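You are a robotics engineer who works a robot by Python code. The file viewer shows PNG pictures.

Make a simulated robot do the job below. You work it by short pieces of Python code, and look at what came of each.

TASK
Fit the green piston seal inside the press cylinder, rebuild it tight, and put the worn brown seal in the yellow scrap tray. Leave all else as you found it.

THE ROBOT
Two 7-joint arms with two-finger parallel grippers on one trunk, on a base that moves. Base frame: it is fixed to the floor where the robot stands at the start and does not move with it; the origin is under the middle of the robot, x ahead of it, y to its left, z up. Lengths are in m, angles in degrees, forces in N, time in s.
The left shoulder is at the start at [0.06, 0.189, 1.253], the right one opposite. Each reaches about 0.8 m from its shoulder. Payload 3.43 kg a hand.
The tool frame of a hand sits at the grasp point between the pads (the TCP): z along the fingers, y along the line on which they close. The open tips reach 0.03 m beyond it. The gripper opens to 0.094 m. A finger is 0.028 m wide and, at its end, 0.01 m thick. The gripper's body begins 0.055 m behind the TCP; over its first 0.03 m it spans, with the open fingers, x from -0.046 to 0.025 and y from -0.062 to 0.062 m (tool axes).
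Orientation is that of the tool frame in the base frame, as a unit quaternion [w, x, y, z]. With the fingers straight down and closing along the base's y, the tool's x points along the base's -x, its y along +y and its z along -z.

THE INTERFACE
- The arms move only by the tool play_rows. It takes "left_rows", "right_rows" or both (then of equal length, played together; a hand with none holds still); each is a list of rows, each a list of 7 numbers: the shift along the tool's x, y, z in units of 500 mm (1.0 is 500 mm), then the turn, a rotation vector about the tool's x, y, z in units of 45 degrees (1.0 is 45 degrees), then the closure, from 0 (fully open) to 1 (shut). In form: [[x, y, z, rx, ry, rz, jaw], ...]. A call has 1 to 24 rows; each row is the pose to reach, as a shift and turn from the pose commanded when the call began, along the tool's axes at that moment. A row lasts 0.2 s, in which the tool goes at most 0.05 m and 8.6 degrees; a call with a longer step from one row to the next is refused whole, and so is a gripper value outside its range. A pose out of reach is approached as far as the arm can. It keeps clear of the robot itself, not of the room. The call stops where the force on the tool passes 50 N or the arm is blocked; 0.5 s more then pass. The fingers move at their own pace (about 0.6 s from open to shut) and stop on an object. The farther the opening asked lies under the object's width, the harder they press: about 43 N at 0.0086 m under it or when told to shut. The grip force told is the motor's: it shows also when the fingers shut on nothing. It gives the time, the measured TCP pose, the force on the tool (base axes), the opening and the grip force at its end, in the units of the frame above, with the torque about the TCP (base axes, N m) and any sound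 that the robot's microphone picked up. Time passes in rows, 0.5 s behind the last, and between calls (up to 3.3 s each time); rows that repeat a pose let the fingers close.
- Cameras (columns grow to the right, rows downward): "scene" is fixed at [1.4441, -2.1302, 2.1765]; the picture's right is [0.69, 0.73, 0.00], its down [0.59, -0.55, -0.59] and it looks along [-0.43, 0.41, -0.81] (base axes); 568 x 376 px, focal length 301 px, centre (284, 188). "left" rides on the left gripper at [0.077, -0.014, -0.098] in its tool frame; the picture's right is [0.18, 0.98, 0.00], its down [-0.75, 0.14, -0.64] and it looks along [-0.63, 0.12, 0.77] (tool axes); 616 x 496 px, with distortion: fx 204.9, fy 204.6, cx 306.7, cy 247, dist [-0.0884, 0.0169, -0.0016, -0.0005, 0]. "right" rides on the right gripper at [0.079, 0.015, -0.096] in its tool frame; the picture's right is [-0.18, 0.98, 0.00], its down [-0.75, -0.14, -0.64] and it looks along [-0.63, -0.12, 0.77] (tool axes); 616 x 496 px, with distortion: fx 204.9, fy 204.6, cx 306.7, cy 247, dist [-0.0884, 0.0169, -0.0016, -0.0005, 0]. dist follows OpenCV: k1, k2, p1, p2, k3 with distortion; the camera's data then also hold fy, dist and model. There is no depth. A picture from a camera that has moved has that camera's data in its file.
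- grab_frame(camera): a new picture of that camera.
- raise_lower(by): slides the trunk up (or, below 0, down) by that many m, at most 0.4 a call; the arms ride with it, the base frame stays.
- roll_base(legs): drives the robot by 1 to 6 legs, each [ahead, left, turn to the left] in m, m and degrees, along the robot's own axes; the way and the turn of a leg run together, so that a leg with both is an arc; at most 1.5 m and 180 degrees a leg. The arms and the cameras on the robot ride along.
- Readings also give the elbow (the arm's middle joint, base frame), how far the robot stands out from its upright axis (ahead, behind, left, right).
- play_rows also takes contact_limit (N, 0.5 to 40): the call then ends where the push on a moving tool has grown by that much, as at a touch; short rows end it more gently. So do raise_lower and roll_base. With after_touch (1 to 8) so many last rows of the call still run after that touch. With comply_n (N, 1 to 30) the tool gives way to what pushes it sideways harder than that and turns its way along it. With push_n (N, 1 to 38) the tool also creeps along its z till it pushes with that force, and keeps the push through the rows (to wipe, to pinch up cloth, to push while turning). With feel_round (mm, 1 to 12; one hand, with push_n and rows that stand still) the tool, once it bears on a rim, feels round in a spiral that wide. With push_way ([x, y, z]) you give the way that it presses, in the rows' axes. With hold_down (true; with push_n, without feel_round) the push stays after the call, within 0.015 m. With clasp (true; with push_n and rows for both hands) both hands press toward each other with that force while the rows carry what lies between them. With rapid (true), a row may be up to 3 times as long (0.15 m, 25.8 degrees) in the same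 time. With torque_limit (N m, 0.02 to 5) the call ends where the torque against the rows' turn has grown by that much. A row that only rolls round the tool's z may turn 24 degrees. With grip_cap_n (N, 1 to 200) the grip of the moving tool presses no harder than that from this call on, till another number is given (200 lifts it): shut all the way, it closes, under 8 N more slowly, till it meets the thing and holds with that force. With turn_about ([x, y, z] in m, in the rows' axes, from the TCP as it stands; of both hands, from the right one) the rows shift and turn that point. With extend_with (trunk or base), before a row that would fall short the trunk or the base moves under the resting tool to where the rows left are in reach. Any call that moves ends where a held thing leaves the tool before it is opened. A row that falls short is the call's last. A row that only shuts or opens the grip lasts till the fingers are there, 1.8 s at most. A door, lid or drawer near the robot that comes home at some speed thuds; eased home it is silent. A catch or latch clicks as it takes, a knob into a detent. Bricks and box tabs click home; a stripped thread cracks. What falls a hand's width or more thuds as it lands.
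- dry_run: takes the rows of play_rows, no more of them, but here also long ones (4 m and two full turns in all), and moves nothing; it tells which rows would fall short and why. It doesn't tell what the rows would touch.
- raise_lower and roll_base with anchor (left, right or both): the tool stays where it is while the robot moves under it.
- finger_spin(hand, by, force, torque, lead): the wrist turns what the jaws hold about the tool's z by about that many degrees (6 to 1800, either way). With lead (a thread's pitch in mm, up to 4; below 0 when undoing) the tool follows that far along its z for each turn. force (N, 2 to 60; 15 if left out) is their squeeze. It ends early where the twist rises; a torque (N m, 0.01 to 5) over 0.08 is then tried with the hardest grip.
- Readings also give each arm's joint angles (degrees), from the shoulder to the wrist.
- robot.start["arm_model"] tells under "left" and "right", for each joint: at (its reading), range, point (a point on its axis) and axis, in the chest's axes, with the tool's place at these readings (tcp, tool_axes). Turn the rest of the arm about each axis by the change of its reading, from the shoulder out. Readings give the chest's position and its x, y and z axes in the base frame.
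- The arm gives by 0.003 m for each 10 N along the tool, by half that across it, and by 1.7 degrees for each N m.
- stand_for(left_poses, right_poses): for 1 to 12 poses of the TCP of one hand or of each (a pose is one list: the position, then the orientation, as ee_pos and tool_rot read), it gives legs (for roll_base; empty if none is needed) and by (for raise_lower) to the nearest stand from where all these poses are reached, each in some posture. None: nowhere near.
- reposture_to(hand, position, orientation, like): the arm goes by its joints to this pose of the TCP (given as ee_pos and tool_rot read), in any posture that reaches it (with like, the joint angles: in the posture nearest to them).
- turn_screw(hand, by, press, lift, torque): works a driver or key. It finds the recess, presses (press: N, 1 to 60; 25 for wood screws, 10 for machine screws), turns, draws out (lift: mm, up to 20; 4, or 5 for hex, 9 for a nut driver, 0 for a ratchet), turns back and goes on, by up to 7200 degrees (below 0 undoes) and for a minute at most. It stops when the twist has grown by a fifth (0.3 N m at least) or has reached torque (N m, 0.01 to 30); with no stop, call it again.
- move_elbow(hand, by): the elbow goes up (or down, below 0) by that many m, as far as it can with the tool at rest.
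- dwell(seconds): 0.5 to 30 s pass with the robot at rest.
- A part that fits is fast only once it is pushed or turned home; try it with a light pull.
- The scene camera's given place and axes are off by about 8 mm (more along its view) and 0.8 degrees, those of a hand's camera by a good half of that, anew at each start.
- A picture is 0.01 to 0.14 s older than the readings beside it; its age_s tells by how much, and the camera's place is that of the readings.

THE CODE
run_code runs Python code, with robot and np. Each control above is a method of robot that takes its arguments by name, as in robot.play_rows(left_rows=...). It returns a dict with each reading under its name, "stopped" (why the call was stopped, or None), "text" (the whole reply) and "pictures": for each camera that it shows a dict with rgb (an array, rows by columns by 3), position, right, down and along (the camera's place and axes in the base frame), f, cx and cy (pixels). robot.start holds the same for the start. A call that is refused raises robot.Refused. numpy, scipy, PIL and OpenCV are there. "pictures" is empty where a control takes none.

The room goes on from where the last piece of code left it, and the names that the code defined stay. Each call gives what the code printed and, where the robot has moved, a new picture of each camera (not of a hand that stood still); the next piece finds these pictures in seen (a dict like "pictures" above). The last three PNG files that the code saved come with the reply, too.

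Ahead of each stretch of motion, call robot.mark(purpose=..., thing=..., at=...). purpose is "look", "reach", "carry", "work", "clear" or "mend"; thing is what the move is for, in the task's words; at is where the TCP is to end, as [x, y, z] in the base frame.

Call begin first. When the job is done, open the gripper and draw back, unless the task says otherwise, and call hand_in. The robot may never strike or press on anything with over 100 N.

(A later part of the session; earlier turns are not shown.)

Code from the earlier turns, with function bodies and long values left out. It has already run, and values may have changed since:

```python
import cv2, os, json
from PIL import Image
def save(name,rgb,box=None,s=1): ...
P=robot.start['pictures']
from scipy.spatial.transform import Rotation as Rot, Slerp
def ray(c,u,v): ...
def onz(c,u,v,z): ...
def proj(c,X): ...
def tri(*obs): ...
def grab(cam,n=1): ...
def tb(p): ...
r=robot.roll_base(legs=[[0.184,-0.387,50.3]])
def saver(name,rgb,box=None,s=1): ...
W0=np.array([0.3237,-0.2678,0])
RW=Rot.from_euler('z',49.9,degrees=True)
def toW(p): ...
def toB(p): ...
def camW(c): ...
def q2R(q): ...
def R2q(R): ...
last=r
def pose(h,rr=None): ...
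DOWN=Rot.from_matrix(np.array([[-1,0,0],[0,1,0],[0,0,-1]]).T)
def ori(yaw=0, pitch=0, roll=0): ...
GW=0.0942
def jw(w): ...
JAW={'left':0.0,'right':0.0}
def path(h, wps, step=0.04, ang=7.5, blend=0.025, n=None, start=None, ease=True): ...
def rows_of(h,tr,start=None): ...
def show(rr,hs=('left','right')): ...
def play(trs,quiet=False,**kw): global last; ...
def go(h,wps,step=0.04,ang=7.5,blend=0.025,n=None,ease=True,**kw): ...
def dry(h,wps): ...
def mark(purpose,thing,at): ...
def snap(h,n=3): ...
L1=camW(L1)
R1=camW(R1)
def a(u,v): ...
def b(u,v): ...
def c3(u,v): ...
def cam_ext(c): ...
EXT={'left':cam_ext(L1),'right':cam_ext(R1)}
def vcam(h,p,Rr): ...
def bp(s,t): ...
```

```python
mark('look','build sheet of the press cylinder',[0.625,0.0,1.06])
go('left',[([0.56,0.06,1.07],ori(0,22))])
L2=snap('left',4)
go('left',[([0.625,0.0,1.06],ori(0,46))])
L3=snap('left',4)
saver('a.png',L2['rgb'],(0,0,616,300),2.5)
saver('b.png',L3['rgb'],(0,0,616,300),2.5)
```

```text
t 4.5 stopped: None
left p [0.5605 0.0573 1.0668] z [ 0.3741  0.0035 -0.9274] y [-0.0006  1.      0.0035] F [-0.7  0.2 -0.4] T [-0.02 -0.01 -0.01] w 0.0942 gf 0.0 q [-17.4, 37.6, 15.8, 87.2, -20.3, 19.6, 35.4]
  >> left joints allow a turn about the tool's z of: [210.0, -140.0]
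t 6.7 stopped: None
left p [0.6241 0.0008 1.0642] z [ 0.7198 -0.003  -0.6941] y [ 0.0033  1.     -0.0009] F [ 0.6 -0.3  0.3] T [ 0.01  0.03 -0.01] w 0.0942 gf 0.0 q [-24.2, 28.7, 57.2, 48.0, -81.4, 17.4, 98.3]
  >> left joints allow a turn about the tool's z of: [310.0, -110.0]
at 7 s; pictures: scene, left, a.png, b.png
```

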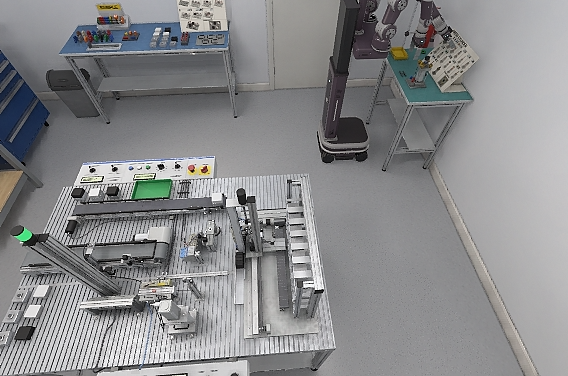

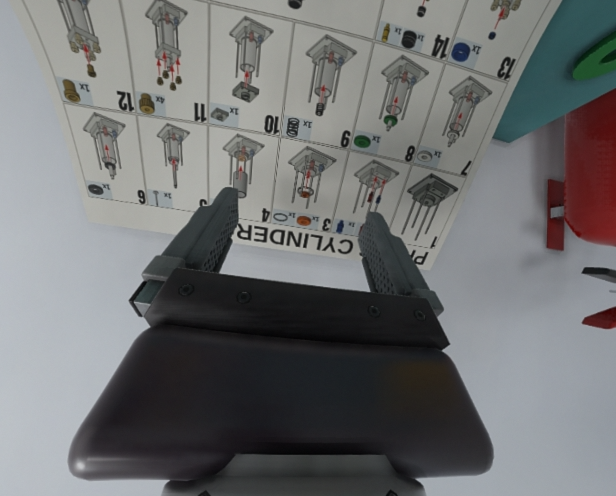

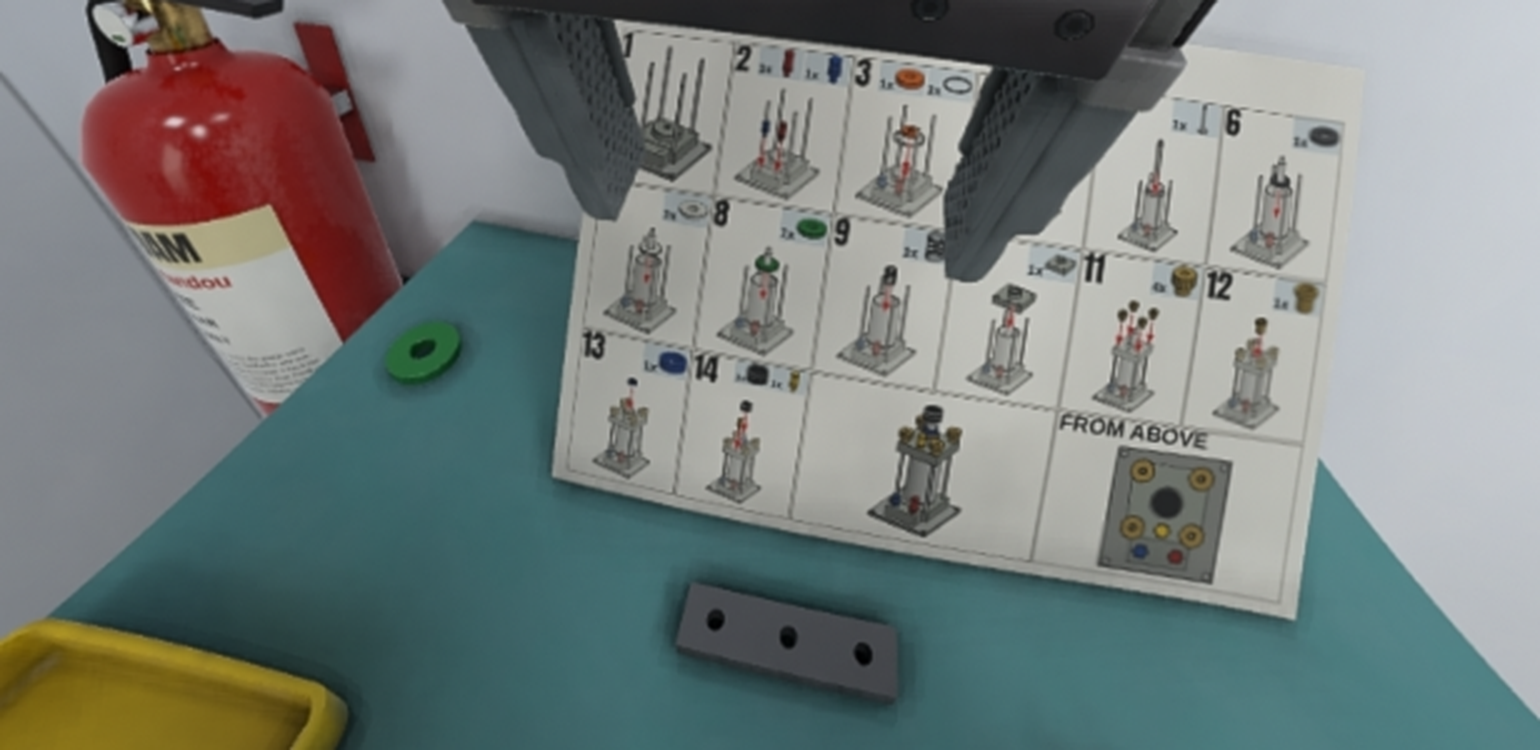

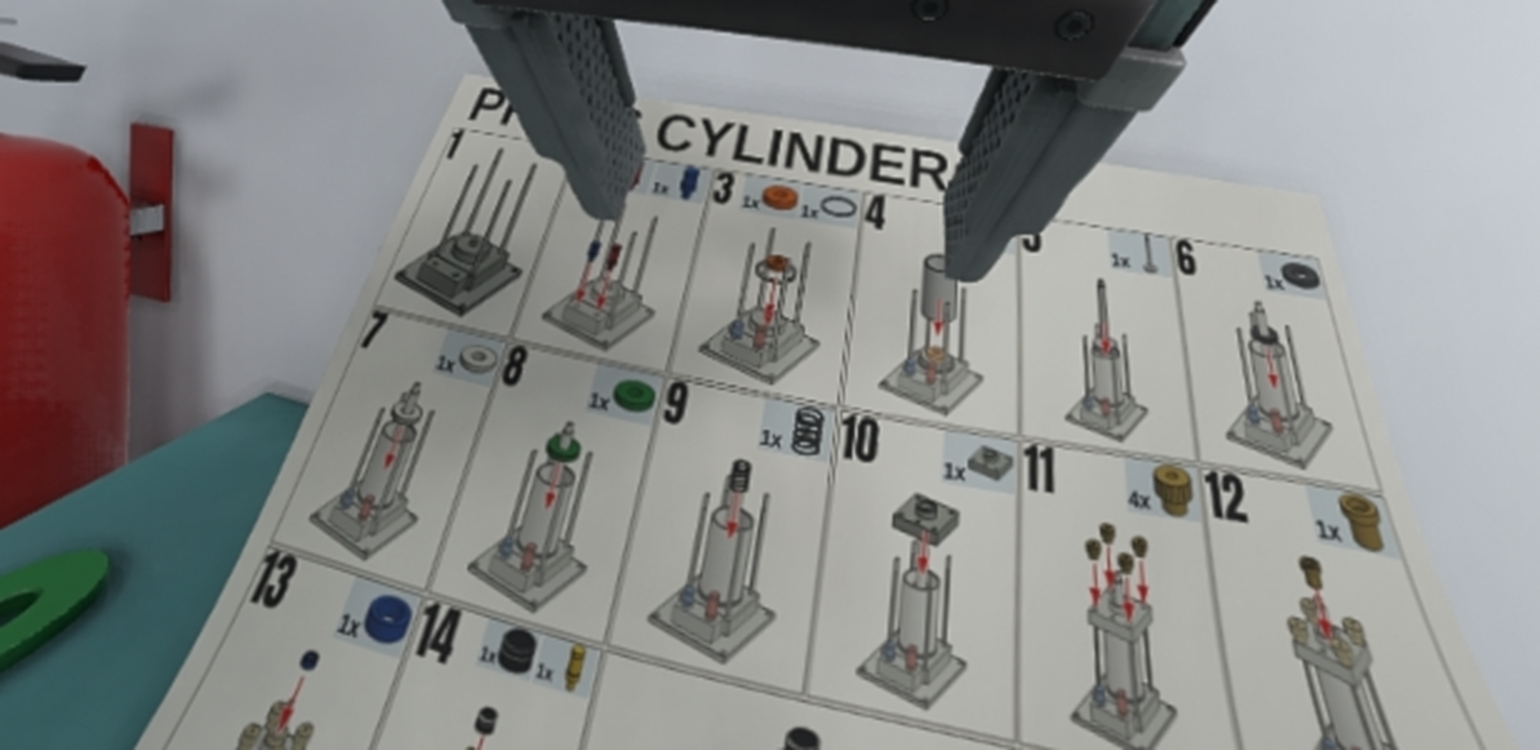

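```python
L3=snap('left',8)
saver('a.png',L3['rgb'],(270,0,520,150),6)
saver('b.png',L3['rgb'],(50,0,290,150),6)
saver('c.png',L3['rgb'],(80,110,470,250),4)
```

```text
at 7 s; pictures: a.png, b.png, c.png
```

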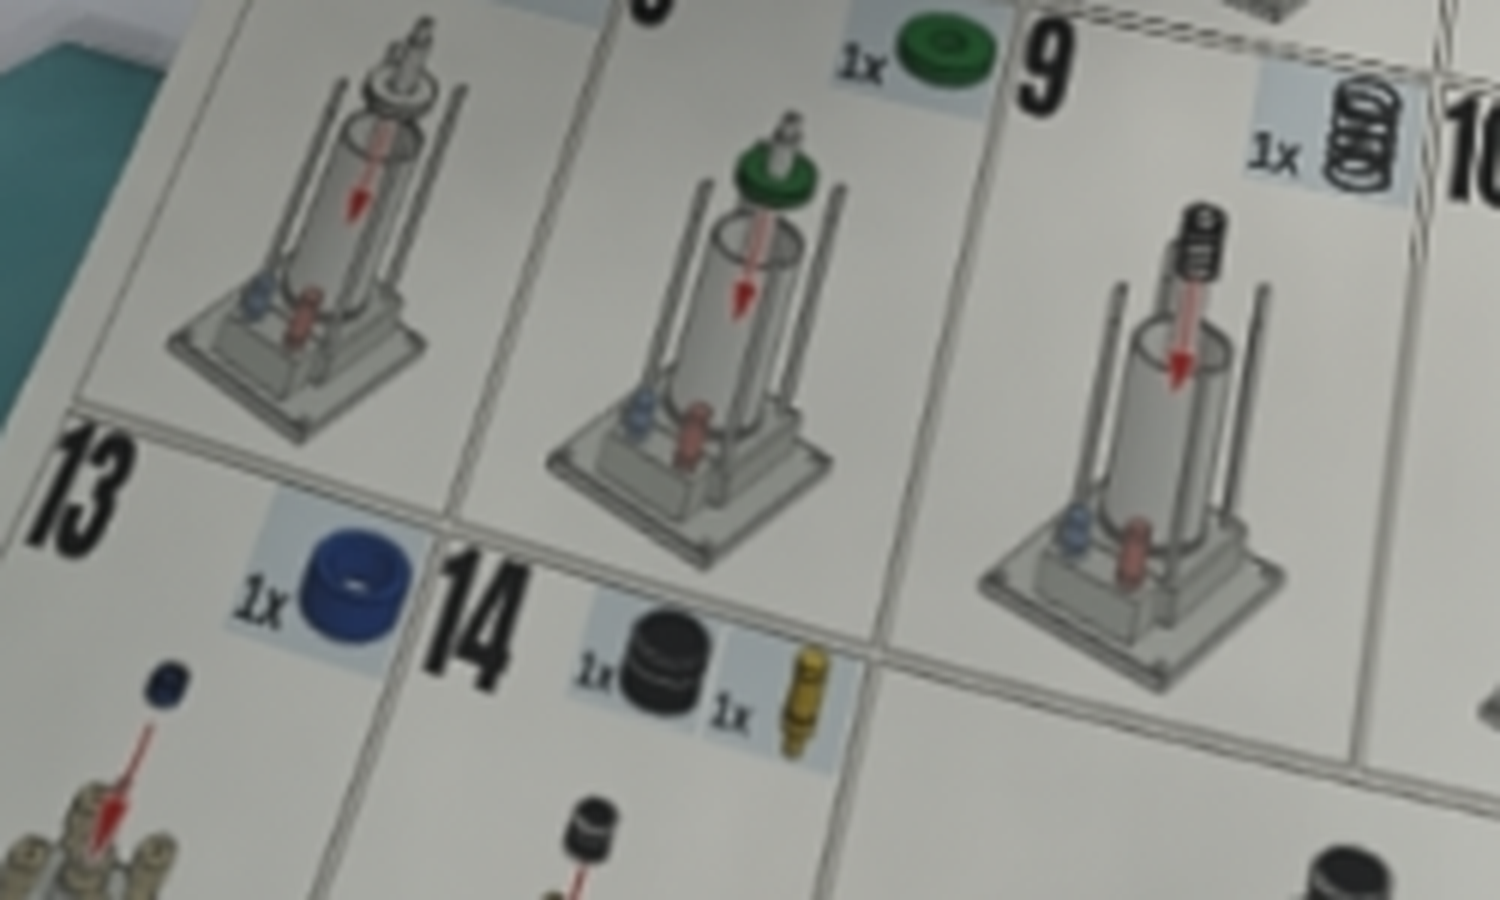

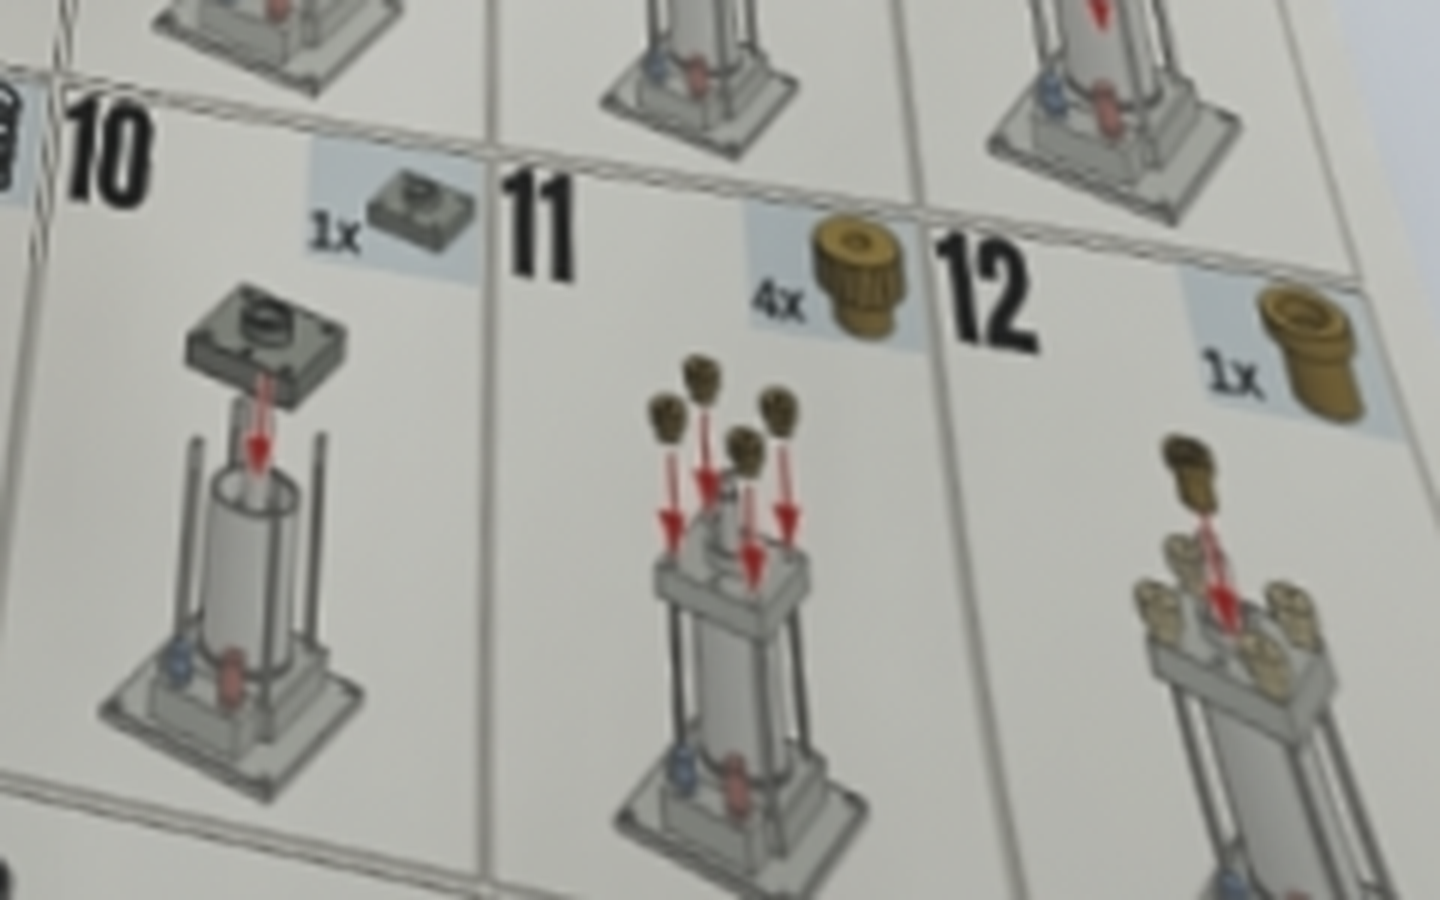

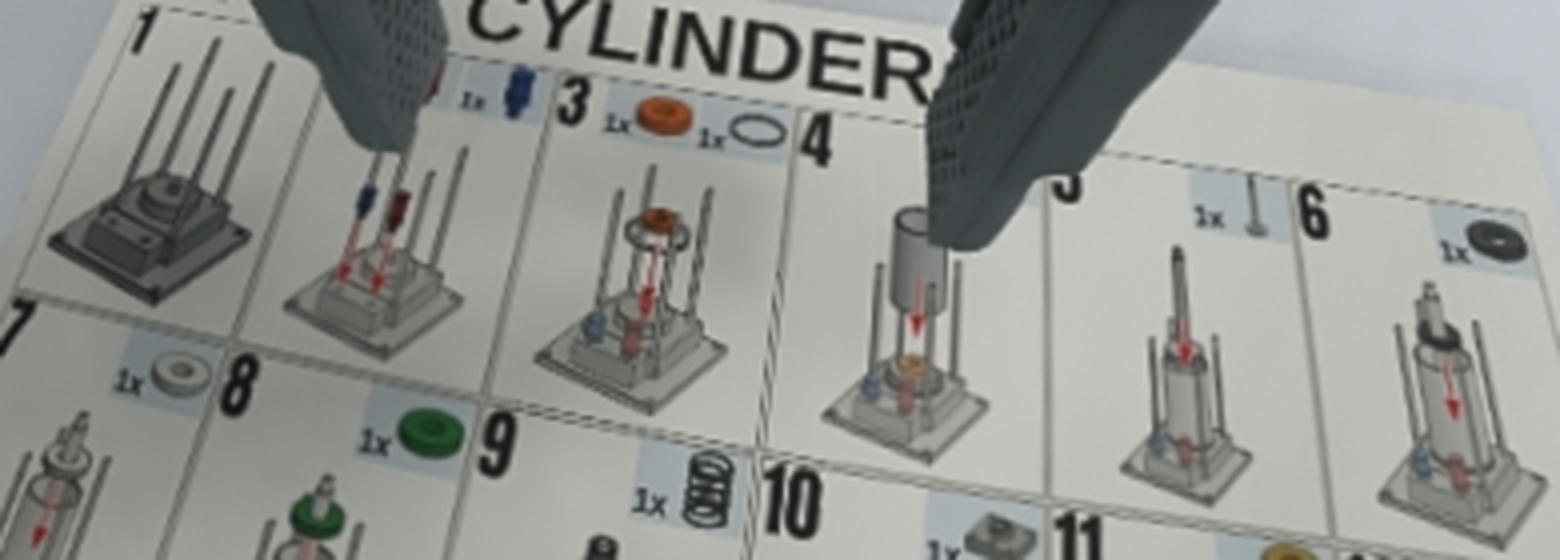

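```python
from scipy.optimize import least_squares
AM=robot.start['arm_model']
def fk(h,q,rr=None,pts=False):
    rr=rr or last
    m=AM[h];T=np.eye(4);out=[]
    for i in range(7):
        ax=np.array(m['axis'][i]);ax=ax/np.linalg.norm(ax);pt=np.array(m['point'][i])
        out.append((T@np.r_[pt,1])[:3])
        Rm=Rot.from_rotvec(ax*np.radians(q[i]-m['at'][i])).as_matrix()
        Ti=np.eye(4);Ti[:3,:3]=Rm;Ti[:3,3]=pt-Rm@pt;T=T@Ti
    C=np.array(rr['chest axes']).T;cp=np.array(rr['chest position'])
    p=toW(cp+C@(T@np.r_[m['tcp'],1])[:3]);Rr=RW.inv()*Rot.from_matrix(C@T[:3,:3]@np.array(m['tool_axes']).T)
    if pts: return p,Rr,[toW(cp+C@o) for o in out]
    return p,Rr
def ik(h,p,Rr,q0):
    rg=np.array(AM[h]['range']);q0=np.clip(q0,rg[:,0]+1,rg[:,1]-1)
    def f(q):
        a_,b_=fk(h,q);return np.r_[(a_-p)*1000,np.degrees((b_.inv()*Rr).as_rotvec())*3,(q-q0)*0.005]
    s=least_squares(f,q0,bounds=(rg[:,0],rg[:,1]));return s.x.round(1),round(float(np.linalg.norm(s.fun[:6])),2)
print(fk('left',last['left_joint angles'])[0],pose('left')[0])
for yaw,pit in [(-90,75),(-75,75),(-90,60),(-60,60),(-90,45)]:
    Rr=ori(yaw,pit);d=Rr.apply([0,0,1]);d[2]=0;d/=np.linalg.norm(d)
    p=np.array([0.446,-0.112,1.0])-0.16*d
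    print(yaw,pit,p,ik('left',p,Rr,np.array(last['left_joint angles'])),ik('left',p,Rr,np.array([0,30,20,100,90,-60,-90])))
dry('left',[([0.55,0.04,1.06],ori(-30,55)),([0.48,0.05,1.03],ori(-60,65)),([0.446,0.05,1.0],ori(-90,75))])
```

```text
[0.6239 0.0007 1.064 ] [0.6241 0.0008 1.0642]
-90 75 [0.446 0.048 1.   ] (array([   8.6,   41.2,   71.3,   41. , -104.3,  -80.4,   26.6]), 0.0) (array([   3.5,   66.8,  -12.3,  117. ,   85.4,   55. , -171.7]), 62.41)
-75 75 [0.4046 0.0425 1.    ] (array([  8.9,  20.9,  94.4,  48. , -88.5, -73.9,  17.3]), 0.0) (array([  8.9,  59.9,  20.2, 107.9, -81.8, -76. ,  -8.2]), 0.0)
-90 60 [0.446 0.048 1.   ] (array([   5.6,   30.2,   71.6,   49.8, -109.8,  -66.4,   31.1]), 0.0) (array([   3.7,   66.8,  -12.3,  115.1,   81.2,   55. , -168.5]), 18.89)
-60 60 [0.366  0.0266 1.    ] (array([ -2. ,  -1.5,  95. ,  80.1, -61.3, -56.8,   6.5]), 0.0) (array([ -2. ,  48. ,  26.7, 126.1, -50.4, -72.3, -18.4]), 0.0)
-90 45 [0.446 0.048 1.   ] (array([   0.8,   22.7,   68.5,   58.5, -117.2,  -52.7,   39.3]), 0.0) (array([   0.7,   42.5,   27.7,   91.7,   72.1,   48. , -155.2]), 0.0)
left hand would fall short: row 1, 2, 3 (row 1: joint 3 at its end (1 is at the shoulder); short by 0.041 m and 15.0 degrees; another posture of the arm reaches the last pose; with extend_with the robot looks for a place from which the rows are in reach)
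at 7 s; pictures: scene
```

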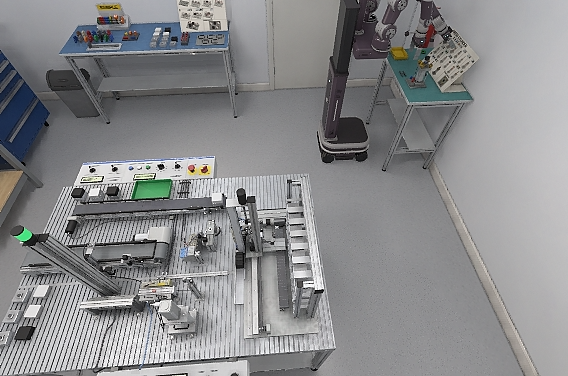

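```python
def jpath(h,q1,n=None,q0=None,pline=None):
    q0=np.array(last[h+'_joint angles']) if q0 is None else q0
    p0,R0=pose(h)
    ss=np.linspace(0,1,201);F=[fk(h,q0+(np.array(q1)-q0)*s) for s in ss]
    c=np.r_[0,np.cumsum([max(np.linalg.norm(F[i+1][0]-F[i][0])/0.04,np.degrees((F[i][1].inv()*F[i+1][1]).magnitude())/7.5) for i in range(200)])]
    N=n or int(np.ceil(c[-1]+1));w=np.ones(N);w[0]=.55;w[-1]=.45
    s2=np.interp(np.cumsum(w)/w.sum()*c[-1],c,ss)
    return [fk(h,q0+(np.array(q1)-q0)*s)+(JAW[h],) for s in s2]
q1,e=ik('left',np.array([0.446,0.06,1.0]),ori(-90,75),np.array([8,45,55,55,-100,-80,20]));print(q1,e)
trL=jpath('left',q1)
for p,Rr,j in trL: print(p,Rr.apply([0,0,1]),Rr.apply([1,0,0]))
print(robot.dry_run(left_rows=rows_of('left',trL))['text'])
```

```text
[  10.3   46.6   56.2   56.2 -104.9  -79.6   21. ] 0.0
[0.6237 0.0019 1.0551] [ 0.7055 -0.042  -0.7075] [-0.7054  0.0548 -0.7067]
[0.6216 0.0042 1.0394] [ 0.6736 -0.1196 -0.7293] [-0.7137  0.151  -0.684 ]
[0.6171 0.0065 1.0246] [ 0.6349 -0.1984 -0.7467] [-0.706   0.2436 -0.665 ]
[0.6101 0.009  1.011 ] [ 0.5896 -0.2783 -0.7582] [-0.6827  0.3299 -0.652 ]
[0.6009 0.0116 0.9989] [ 0.5384 -0.3587 -0.7626] [-0.645   0.407  -0.6468]
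[0.5894 0.0144 0.9885] [ 0.482  -0.4391 -0.7582] [-0.5944  0.472  -0.6511]
[0.576  0.0174 0.9801] [ 0.4215 -0.5187 -0.7438] [-0.5331  0.5218 -0.666 ]
[0.5608 0.0208 0.9742] [ 0.3583 -0.5966 -0.7181] [-0.4637  0.5539 -0.6916]
[0.5441 0.0246 0.9708] [ 0.294  -0.6716 -0.68  ] [-0.3891  0.5658 -0.727 ]
[0.5265 0.029  0.9702] [ 0.2303 -0.7424 -0.6291] [-0.3122  0.556  -0.7703]
[0.5082 0.0342 0.9724] [ 0.1692 -0.8073 -0.5653] [-0.2358  0.5238 -0.8186]
[0.4897 0.0402 0.9774] [ 0.1124 -0.8649 -0.4892] [-0.1621  0.4698 -0.8678]
[0.4715 0.0474 0.985 ] [ 0.0614 -0.9136 -0.402 ] [-0.0925  0.3959 -0.9136]
[0.4538 0.0557 0.9948] [ 0.0176 -0.952  -0.3055] [-0.0277  0.3049 -0.952 ]
[0.4462 0.0599 0.9998] [ 0.0004 -0.9657 -0.2595] [-0.      0.2595 -0.9657]
every row is in reach
at 7 s; pictures: scene
```

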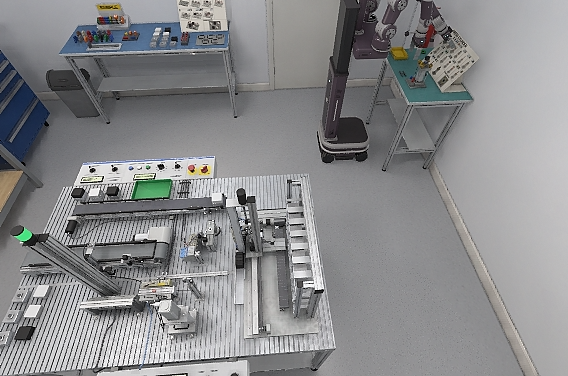

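```python
mark('reach','knob of the press cylinder',[0.42,-0.112,1.085])
trR=path('right',[([0.42,-0.112,1.085],ori(0,0))],n=len(trL))
play({'left':trL,'right':trR})
L4=snap('left',5);R2=snap('right',5)
saver('a.png',L4['rgb'],(210,0,420,290),4)
save('b.png',R2['rgb'],(200,20,460,290),4)
```

```text
t 11.0 stopped: None
left p [0.4459 0.0606 0.9992] z [ 0.0052 -0.9657 -0.2595] y [1.     0.0054 0.    ] F [ 0.4 -0.6  0. ] T [ 0.01 -0.01 -0.02] w 0.0942 gf 0.0 q [10.3, 39.3, 77.0, 34.6, -105.9, -81.6, 28.9]
right p [ 0.4184 -0.1117  1.0845] z [ 0.  0. -1.] y [-0.0009  1.      0.    ] F [ 0.8 -0.4 -1. ] T [-0.01  0.02  0.01] w 0.0941 gf 0.0 q [-12.2, 23.1, 15.9, 108.1, 0.0, 32.9, 12.2]
  >> left joints allow a turn about the tool's z of: [210.0, -150.0]
  >> right joints allow a turn about the tool's z of: [160.0, -180.0]
at 11 s; pictures: scene, right, left, a.png, b.png
```

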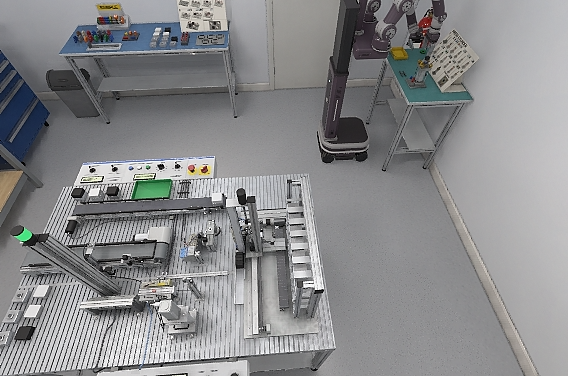

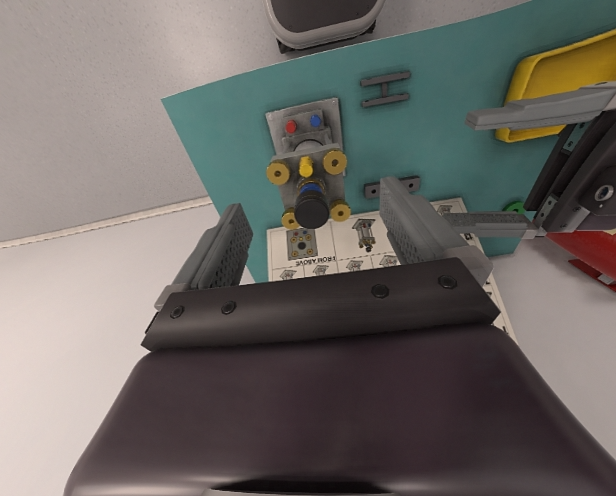

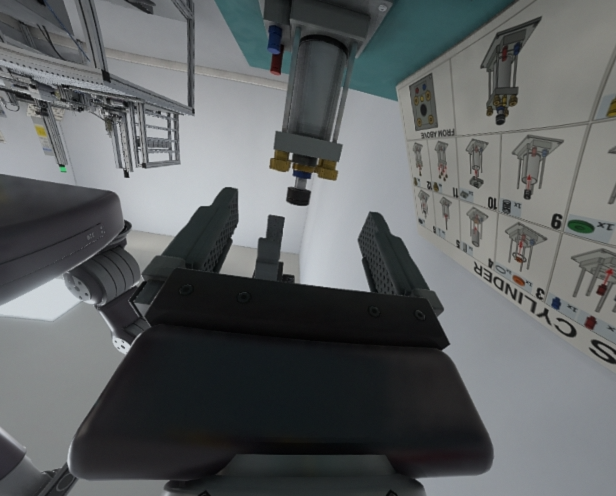

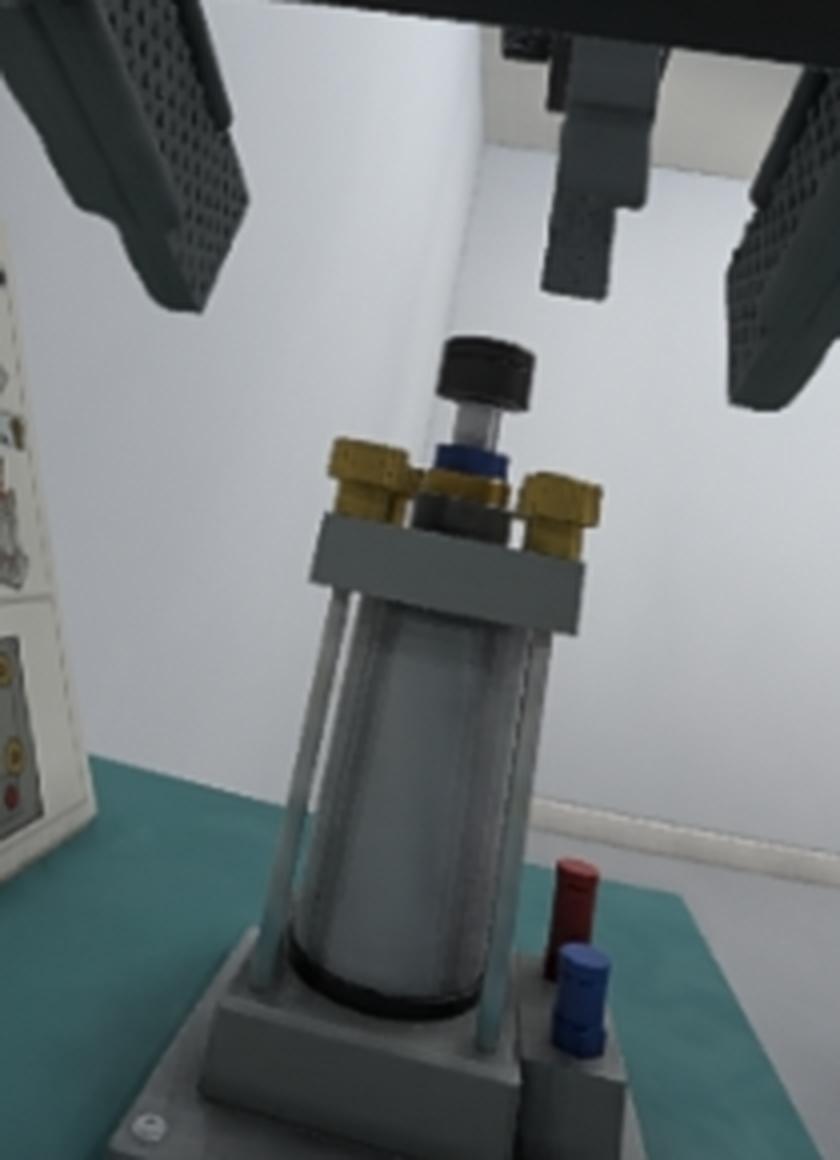

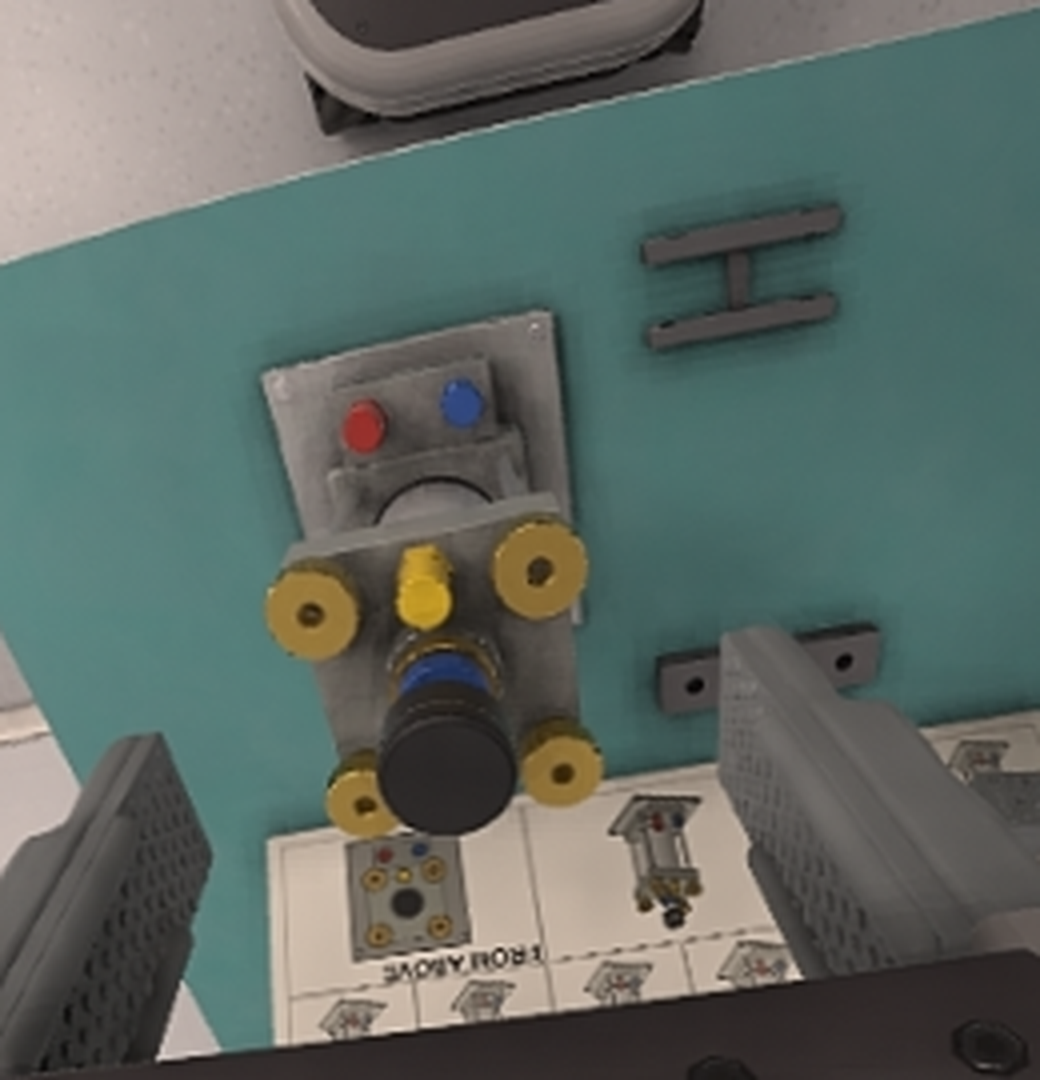

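```python
L0=camW(P['left']);R0=camW(P['right']);L0['hand']='left';R0['hand']='right';L0['tcp']=pose('left',robot.start);R0['tcp']=pose('right',robot.start)
IM={'L0':L0,'L1':L1,'L2':L2,'L3':L3,'L4':L4,'R0':R0,'R1':R1,'R2':R2}
for k,c in IM.items():
    t,M=cam_ext(c);print(k,t,np.degrees(Rot.from_matrix(EXT[c['hand']][1].T@M).as_rotvec()))
OBS=[]
def add(im,x0,y0,s,d,rot=False,sig=0.4):
    for k,(u,v) in d.items():
        OBS.append((im,k,(x0-u/s-.5,y0-v/s-.5) if rot else (x0+u/s-.5,y0+v/s-.5),sig))
add('L1',0,20,5,dict(nFL=(358,349),nBL=(485,644),nBR=(240,603),red=(500,213),blue=(655,241),yel=(178,321),sFR=(498,138),sFL=(827,207),sBL=(887,575),h1=(1043,718),h2=(1130,731),h3=(1217,745),bBR=(543,754)))
add('L1',310,330,5,dict(bBL=(78,662)),True)
add('R1',270,120,6,dict(nFL=(538,723),nFR=(251,767),yel=(395,760),red=(274,425),blue=(402,384),sFR=(148,320),sFL=(492,261),h1=(682,679),bBR=(93,853)))
add('R2',200,20,4,dict(nFL=(540,570),nFR=(311,613),nBL=(563,773),nBR=(365,805),yel=(424,604),red=(364,430),blue=(462,404),sFR=(279,383),sFL=(536,328),h1=(696,685),h3=(844,662),bBR=(268,839)))
add('L2',616,300,2.5,dict(h3=(715,620),h2=(788,637),h1=(863,654),bBL=(553,478),bBR=(1296,619),green=(423,349)),True)
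add('L4',420,290,4,dict(red=(578,867),blue=(585,955),sBL=(148,1127),bBR=(97,815)),True)
add('L0',120,0,3,dict(h1=(459,683),h2=(490,660),h3=(524,635),green=(877,542),bBL=(681,591)))
add('R0',330,0,3,dict(green=(803,548),bBL=(552,661)))
CAL={'left':np.zeros(6),'right':np.zeros(6)}
def cal(c,x=None,dp=None):
    h=c['hand'];x=CAL[h] if x is None else x
    t,M=EXT[h];p,Rr=c['tcp']
    if dp is not None: p=p+dp[:3];Rr=Rot.from_rotvec(dp[3:])*Rr
    d=dict(c);d['position']=p+Rr.apply(t+x[:3]);Mm=Rr.as_matrix()@Rot.from_rotvec(x[3:]).as_matrix()@M
    d['right'],d['down'],d['along']=Mm.T;return d
DP={}
def BA(OBS,verbose=True):
    names=sorted({o[1] for o in OBS if sum(1 for b_ in OBS if b_[1]==o[1])>=2})
    O=[o for o in OBS if o[1] in names];ims=sorted({o[0] for o in O})
    X0=np.array([tri(*[(cal(IM[o[0]]),)+tuple(o[2]) for o in O if o[1]==n])[0] for n in names])
    idx={im:(np.array([names.index(o[1]) for o in O if o[0]==im]),np.array([o[2] for o in O if o[0]==im]),np.array([o[3] for o in O if o[0]==im])) for im in ims}
    k=12+6*len(ims)
    def f(x):
        X=x[k:].reshape(-1,3);res=[]
        for i,im in enumerate(ims):
            c=IM[im];cc=cal(c,x[0:6] if c['hand']=='left' else x[6:12],x[12+6*i:18+6*i])
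            res.append(((proj(cc,X[idx[im][0]])-idx[im][1])/idx[im][2][:,None]).ravel())
            sp=0.0004 if im[1:]!='0' else 0.001
            res.append(x[12+6*i:18+6*i]/np.array([sp]*3+[0.0014]*3))
        res.append(x[:12]/np.array(([0.004]*3+[0.008]*3)*2))
        return np.concatenate(res)
    s=least_squares(f,np.r_[CAL['left'],CAL['right'],np.zeros(6*len(ims)),X0.ravel()],x_scale=0.001,loss='soft_l1',f_scale=2)
    CAL['left']=s.x[:6];CAL['right']=s.x[6:12]
    for i,im in enumerate(ims): DP[im]=s.x[12+6*i:18+6*i]
    cov=np.sqrt(np.diag(np.linalg.inv(s.jac.T@s.jac)))
    X=s.x[k:].reshape(-1,3);PT=dict(zip(names,X))
    if verbose:
        for h,o in (('left',0),('right',6)): print(h,(s.x[o:o+3]*1000).round(1),np.degrees(s.x[o+3:o+6]).round(2),'+-',(cov[o:o+3]*1000).round(1),np.degrees(cov[o+3:o+6]).round(2))
        for i,im in enumerate(ims):
            e=proj(cal(IM[im],None,DP[im]),X[idx[im][0]])-idx[im][1]
            print(im,len(e),'rms',np.sqrt((e**2).mean()).round(2),'dp',(DP[im][:3]*1000).round(1),np.degrees(DP[im][3:]).round(2),[names[j] for j,ee in zip(idx[im][0],e) if np.linalg.norm(ee)>1.2])
        for n in names:
            if not n.startswith('_'): print(n,PT[n])
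    return PT
PT=BA(OBS)
```

```text
L0 [ 0.0774 -0.0146 -0.0976] [ 0.0416 -0.0535 -0.0327]
L1 [ 0.0771 -0.0145 -0.0972] [0. 0. 0.]
L2 [ 0.0762 -0.0146 -0.0981] [0.091  0.0245 0.0597]
L3 [ 0.0766 -0.0135 -0.0982] [-0.0352  0.083   0.1059]
L4 [ 0.0767 -0.0143 -0.0981] [-0.0333 -0.0286 -0.0742]
R0 [ 0.0807  0.014  -0.0957] [ 0.0041  0.0403 -0.1399]
R1 [ 0.0797  0.0145 -0.0967] [0. 0. 0.]
R2 [ 0.0792  0.0153 -0.0963] [ 0.0576  0.0061 -0.0627]
left [ 2.8  0.1 -6.5] [-0.25 -0.06 -0.04] +- [1.8 1.4 1.3] [0.17 0.2  0.14]
right [-8.  -3.3 -2.1] [ 0.11 -0.13  0.11] +- [1.8 1.9 1.8] [0.21 0.21 0.16]
L0 5 rms 0.26 dp [ 0.8  0.1 -0.4] [-0.   -0.02  0.03] []
L1 14 rms 0.16 dp [-0.   0.1 -0.1] [0.04 0.01 0.02] []
L2 6 rms 0.26 dp [-0.1 -0.1  0.2] [-0.02  0.   -0.08] []
L4 4 rms 0.12 dp [-0.1  0.  -0.1] [0.   0.   0.01] []
R0 2 rms 0.16 dp [-0.4 -0.1 -0.4] [-0.    0.03  0.  ] []
R1 9 rms 0.15 dp [ 0.3 -0.2  0.2] [-0.01 -0.03 -0.01] []
R2 12 rms 0.15 dp [-0.2  0.3 -0.1] [0.03 0.01 0.  ] []
bBL [0.5838 0.1795 0.807 ]
bBR [ 0.5904 -0.2393  0.8051]
blue [ 0.3926 -0.0971  0.85  ]
green [0.6393 0.315  0.811 ]
h1 [ 0.5357 -0.0054  0.815 ]
h2 [0.5353 0.0304 0.8158]
h3 [0.5353 0.0661 0.8151]
nBL [ 0.4766 -0.0849  0.9725]
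nBR [ 0.4767 -0.1451  0.9721]
nFL [ 0.416  -0.0851  0.9723]
nFR [ 0.4157 -0.1448  0.9736]
red [ 0.3929 -0.1328  0.8602]
sBL [ 0.4919 -0.0652  0.8074]
sFL [ 0.3773 -0.0647  0.8093]
sFR [ 0.3769 -0.1668  0.8079]
yel [ 0.4176 -0.1153  0.9764]
at 11 s; pictures: none, as the robot has not moved
```

```python
def tile(items,name):
    ims=[]
    for rgb,box,s,g in items:
        im=Image.fromarray((255*(np.clip(rgb/255.*g,0,1))).astype(np.uint8)).crop(box);ims.append(im.resize((im.width*s,im.height*s),Image.BICUBIC))
    o=Image.new('RGB',(sum(i.width for i in ims),max(i.height for i in ims)));x=0
    for i in ims: o.paste(i,(x,0));x+=i.width
    o.save(name)
tile([(L4['rgb'],(195,180,255,280),10,1.7),(L4['rgb'],(350,200,410,300),10,1.7)],'a.png')
tile([(R0['rgb'],(205,195,265,295),10,1.2),(R1['rgb'],(370,170,430,270),10,1.2)],'b.png')
o=np.vstack([L4['rgb'][270:330,160:470],R2['rgb'][265:325,160:470]])
tile([(o,(0,0,310,120),5,2.5)],'c.png')
```

```text
at 11 s; pictures: a.png, b.png, c.png
```

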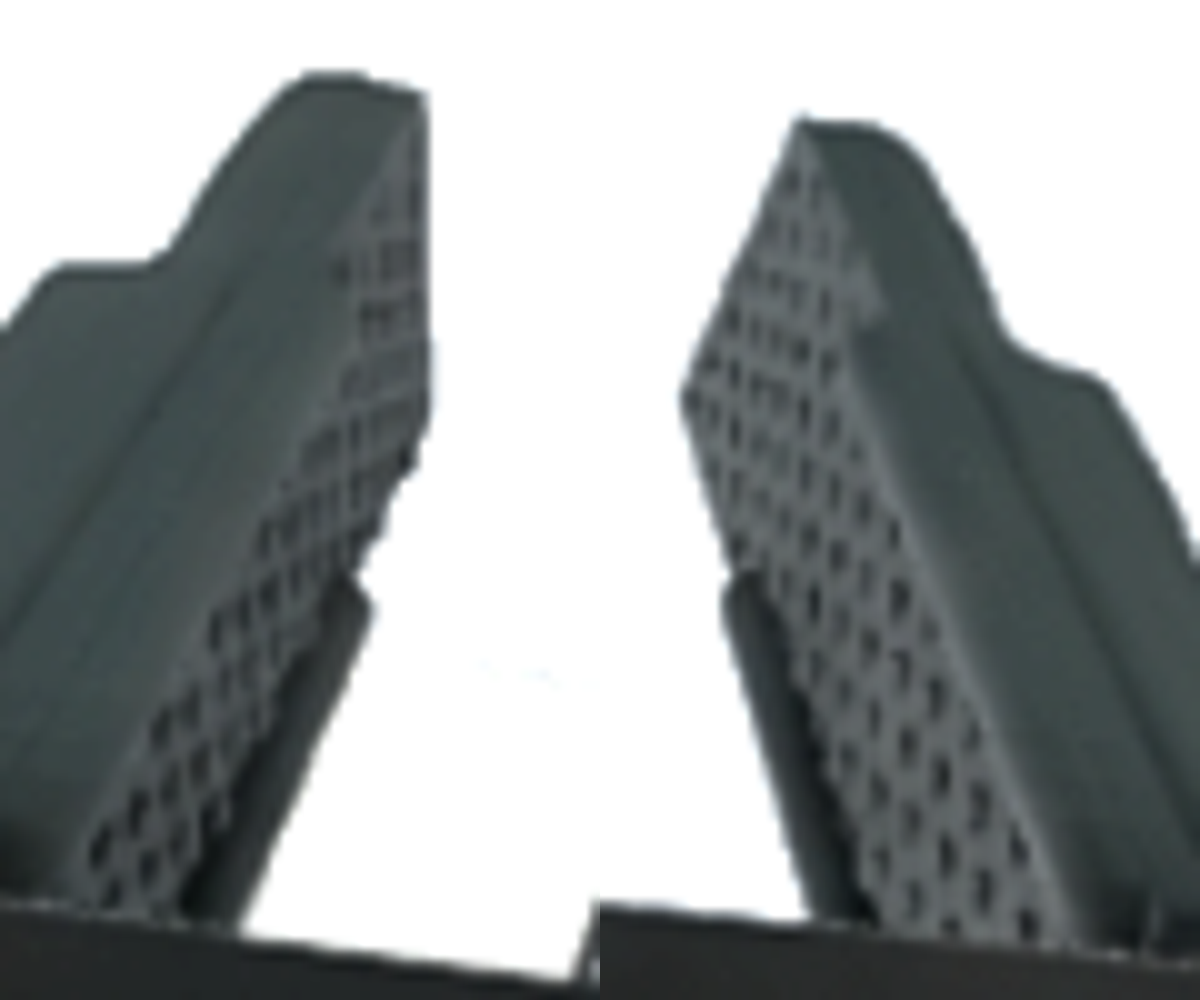

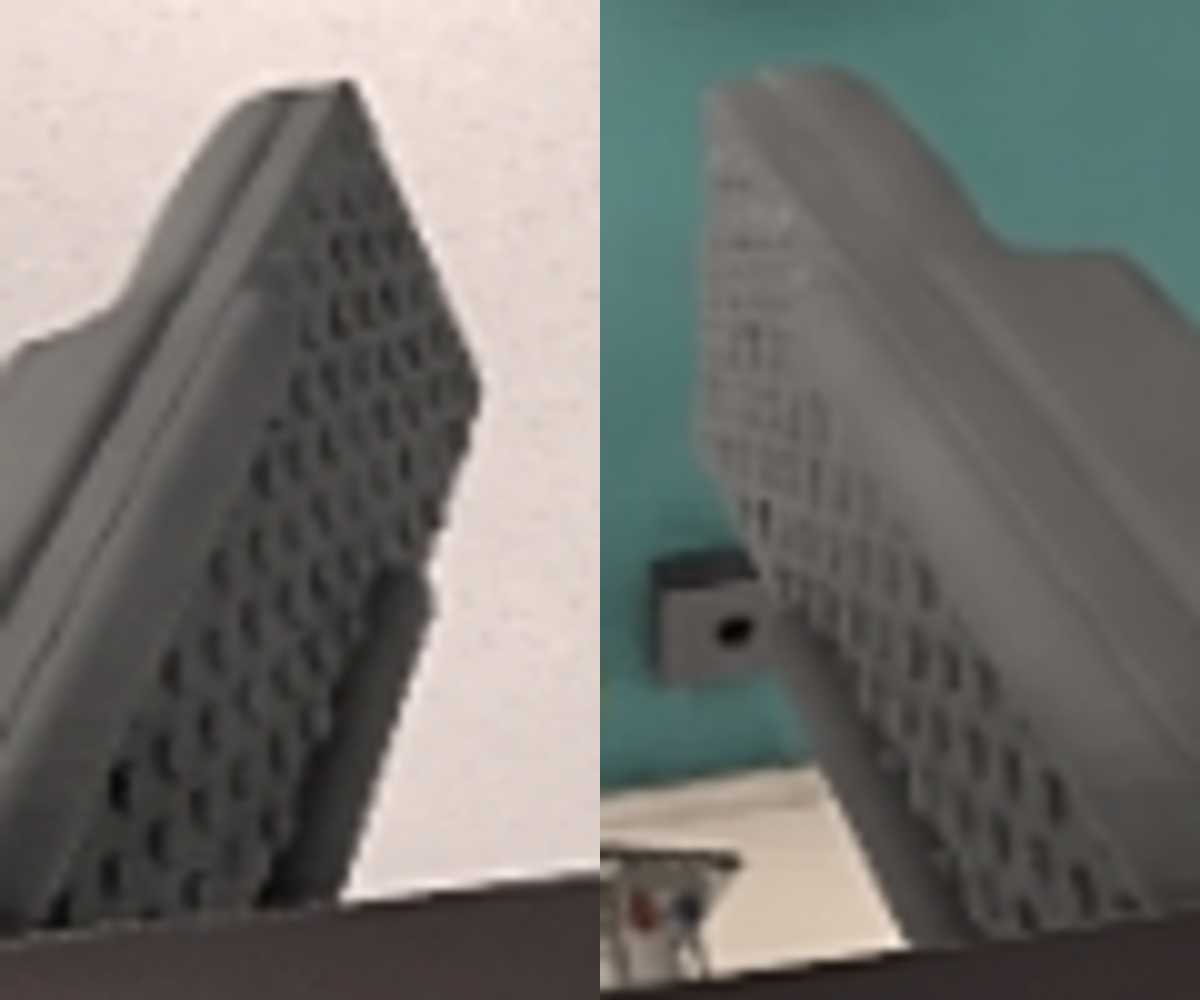

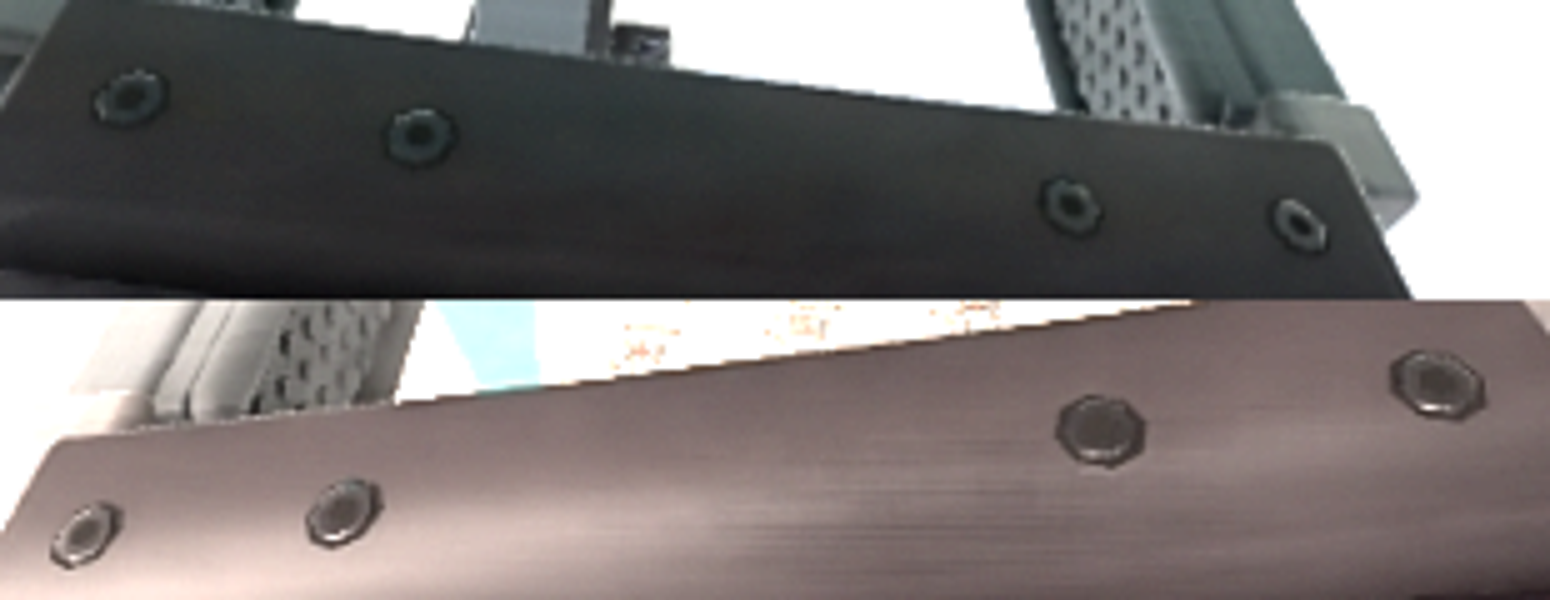

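```python
TF={'left':np.array([(237.7,189.2),(238.3,221.0),(370.0,211.7),(358.2,239.8),(160+131/5,270+98/5),(160+420/5,270+136/5),(160+1071/5,270+206/5),(160+1300/5,270+226/5)])-.5,
    'right':np.array([(240.2,202.8),(253.2,234.3),(380.7,178.8),(379.7,214.5),(160+86/5,265+235/5),(160+344/5,265+213/5),(160+1101/5,265+131/5),(160+1437/5,265+85/5)])-.5}
def toolcam(h,x=None):
    c=dict(L1);c['hand']=h;c['tcp']=(np.zeros(3),Rot.identity());return cal(c,x)
for i in range(8): print(i,tri((toolcam('left'),*TF['left'][i]),(toolcam('right'),*TF['right'][i])))
# sheet plane, rectified views
def rect(c,O,ex,ey,w,hh,res):
    g=np.stack(np.meshgrid(np.arange(w),np.arange(hh)),-1).reshape(-1,2)*res
    X=O+g[:,:1]*ex+g[:,1:]*ey;uv=proj(c,X)
    Xc=X-c['position'];zc=Xc@c['along'];rr=np.hypot(Xc@c['right'],Xc@c['down'])/np.maximum(zc,1e-6)
    uv[(zc<=0)|(rr>2.6)]=-100
    uv=uv.reshape(hh,w,2).astype(np.float32)
    return cv2.remap(c['rgb'],uv[...,0],uv[...,1],cv2.INTER_CUBIC),uv
def C(k): return cal(IM[k],None,DP.get(k))
print(tri((C('L1'),310-1368/5-.5,330-98/5-.5),(C('L2'),616-1362/2.5-.5,300-72/2.5-.5),(C('L3'),616-1320/2.5-.5,300-196/2.5-.5)))
```

```text
0 (array([ 0.0092, -0.0524,  0.039 ]), [0.0009, 0.0009])
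1 (array([-0.0203, -0.0529,  0.0394]), [0.0002, 0.0002])
2 (array([0.0091, 0.0509, 0.0384]), [0.0007, 0.0007])
3 (array([-0.0198,  0.051 ,  0.038 ]), [0.0005, 0.0005])
4 (array([ 0.0209, -0.0437, -0.0623]), [0.0004, 0.0004])
5 (array([ 0.0202, -0.0247, -0.0619]), [0.0004, 0.0004])
6 (array([ 0.0179,  0.0237, -0.0604]), [0.0004, 0.0004])
7 (array([ 0.0169,  0.0448, -0.0598]), [0.0005, 0.0005])
(array([ 0.7376, -0.2378,  1.0652]), [0.0014, 0.0018, 0.0019])
at 11 s; pictures: none, as the robot has not moved
```

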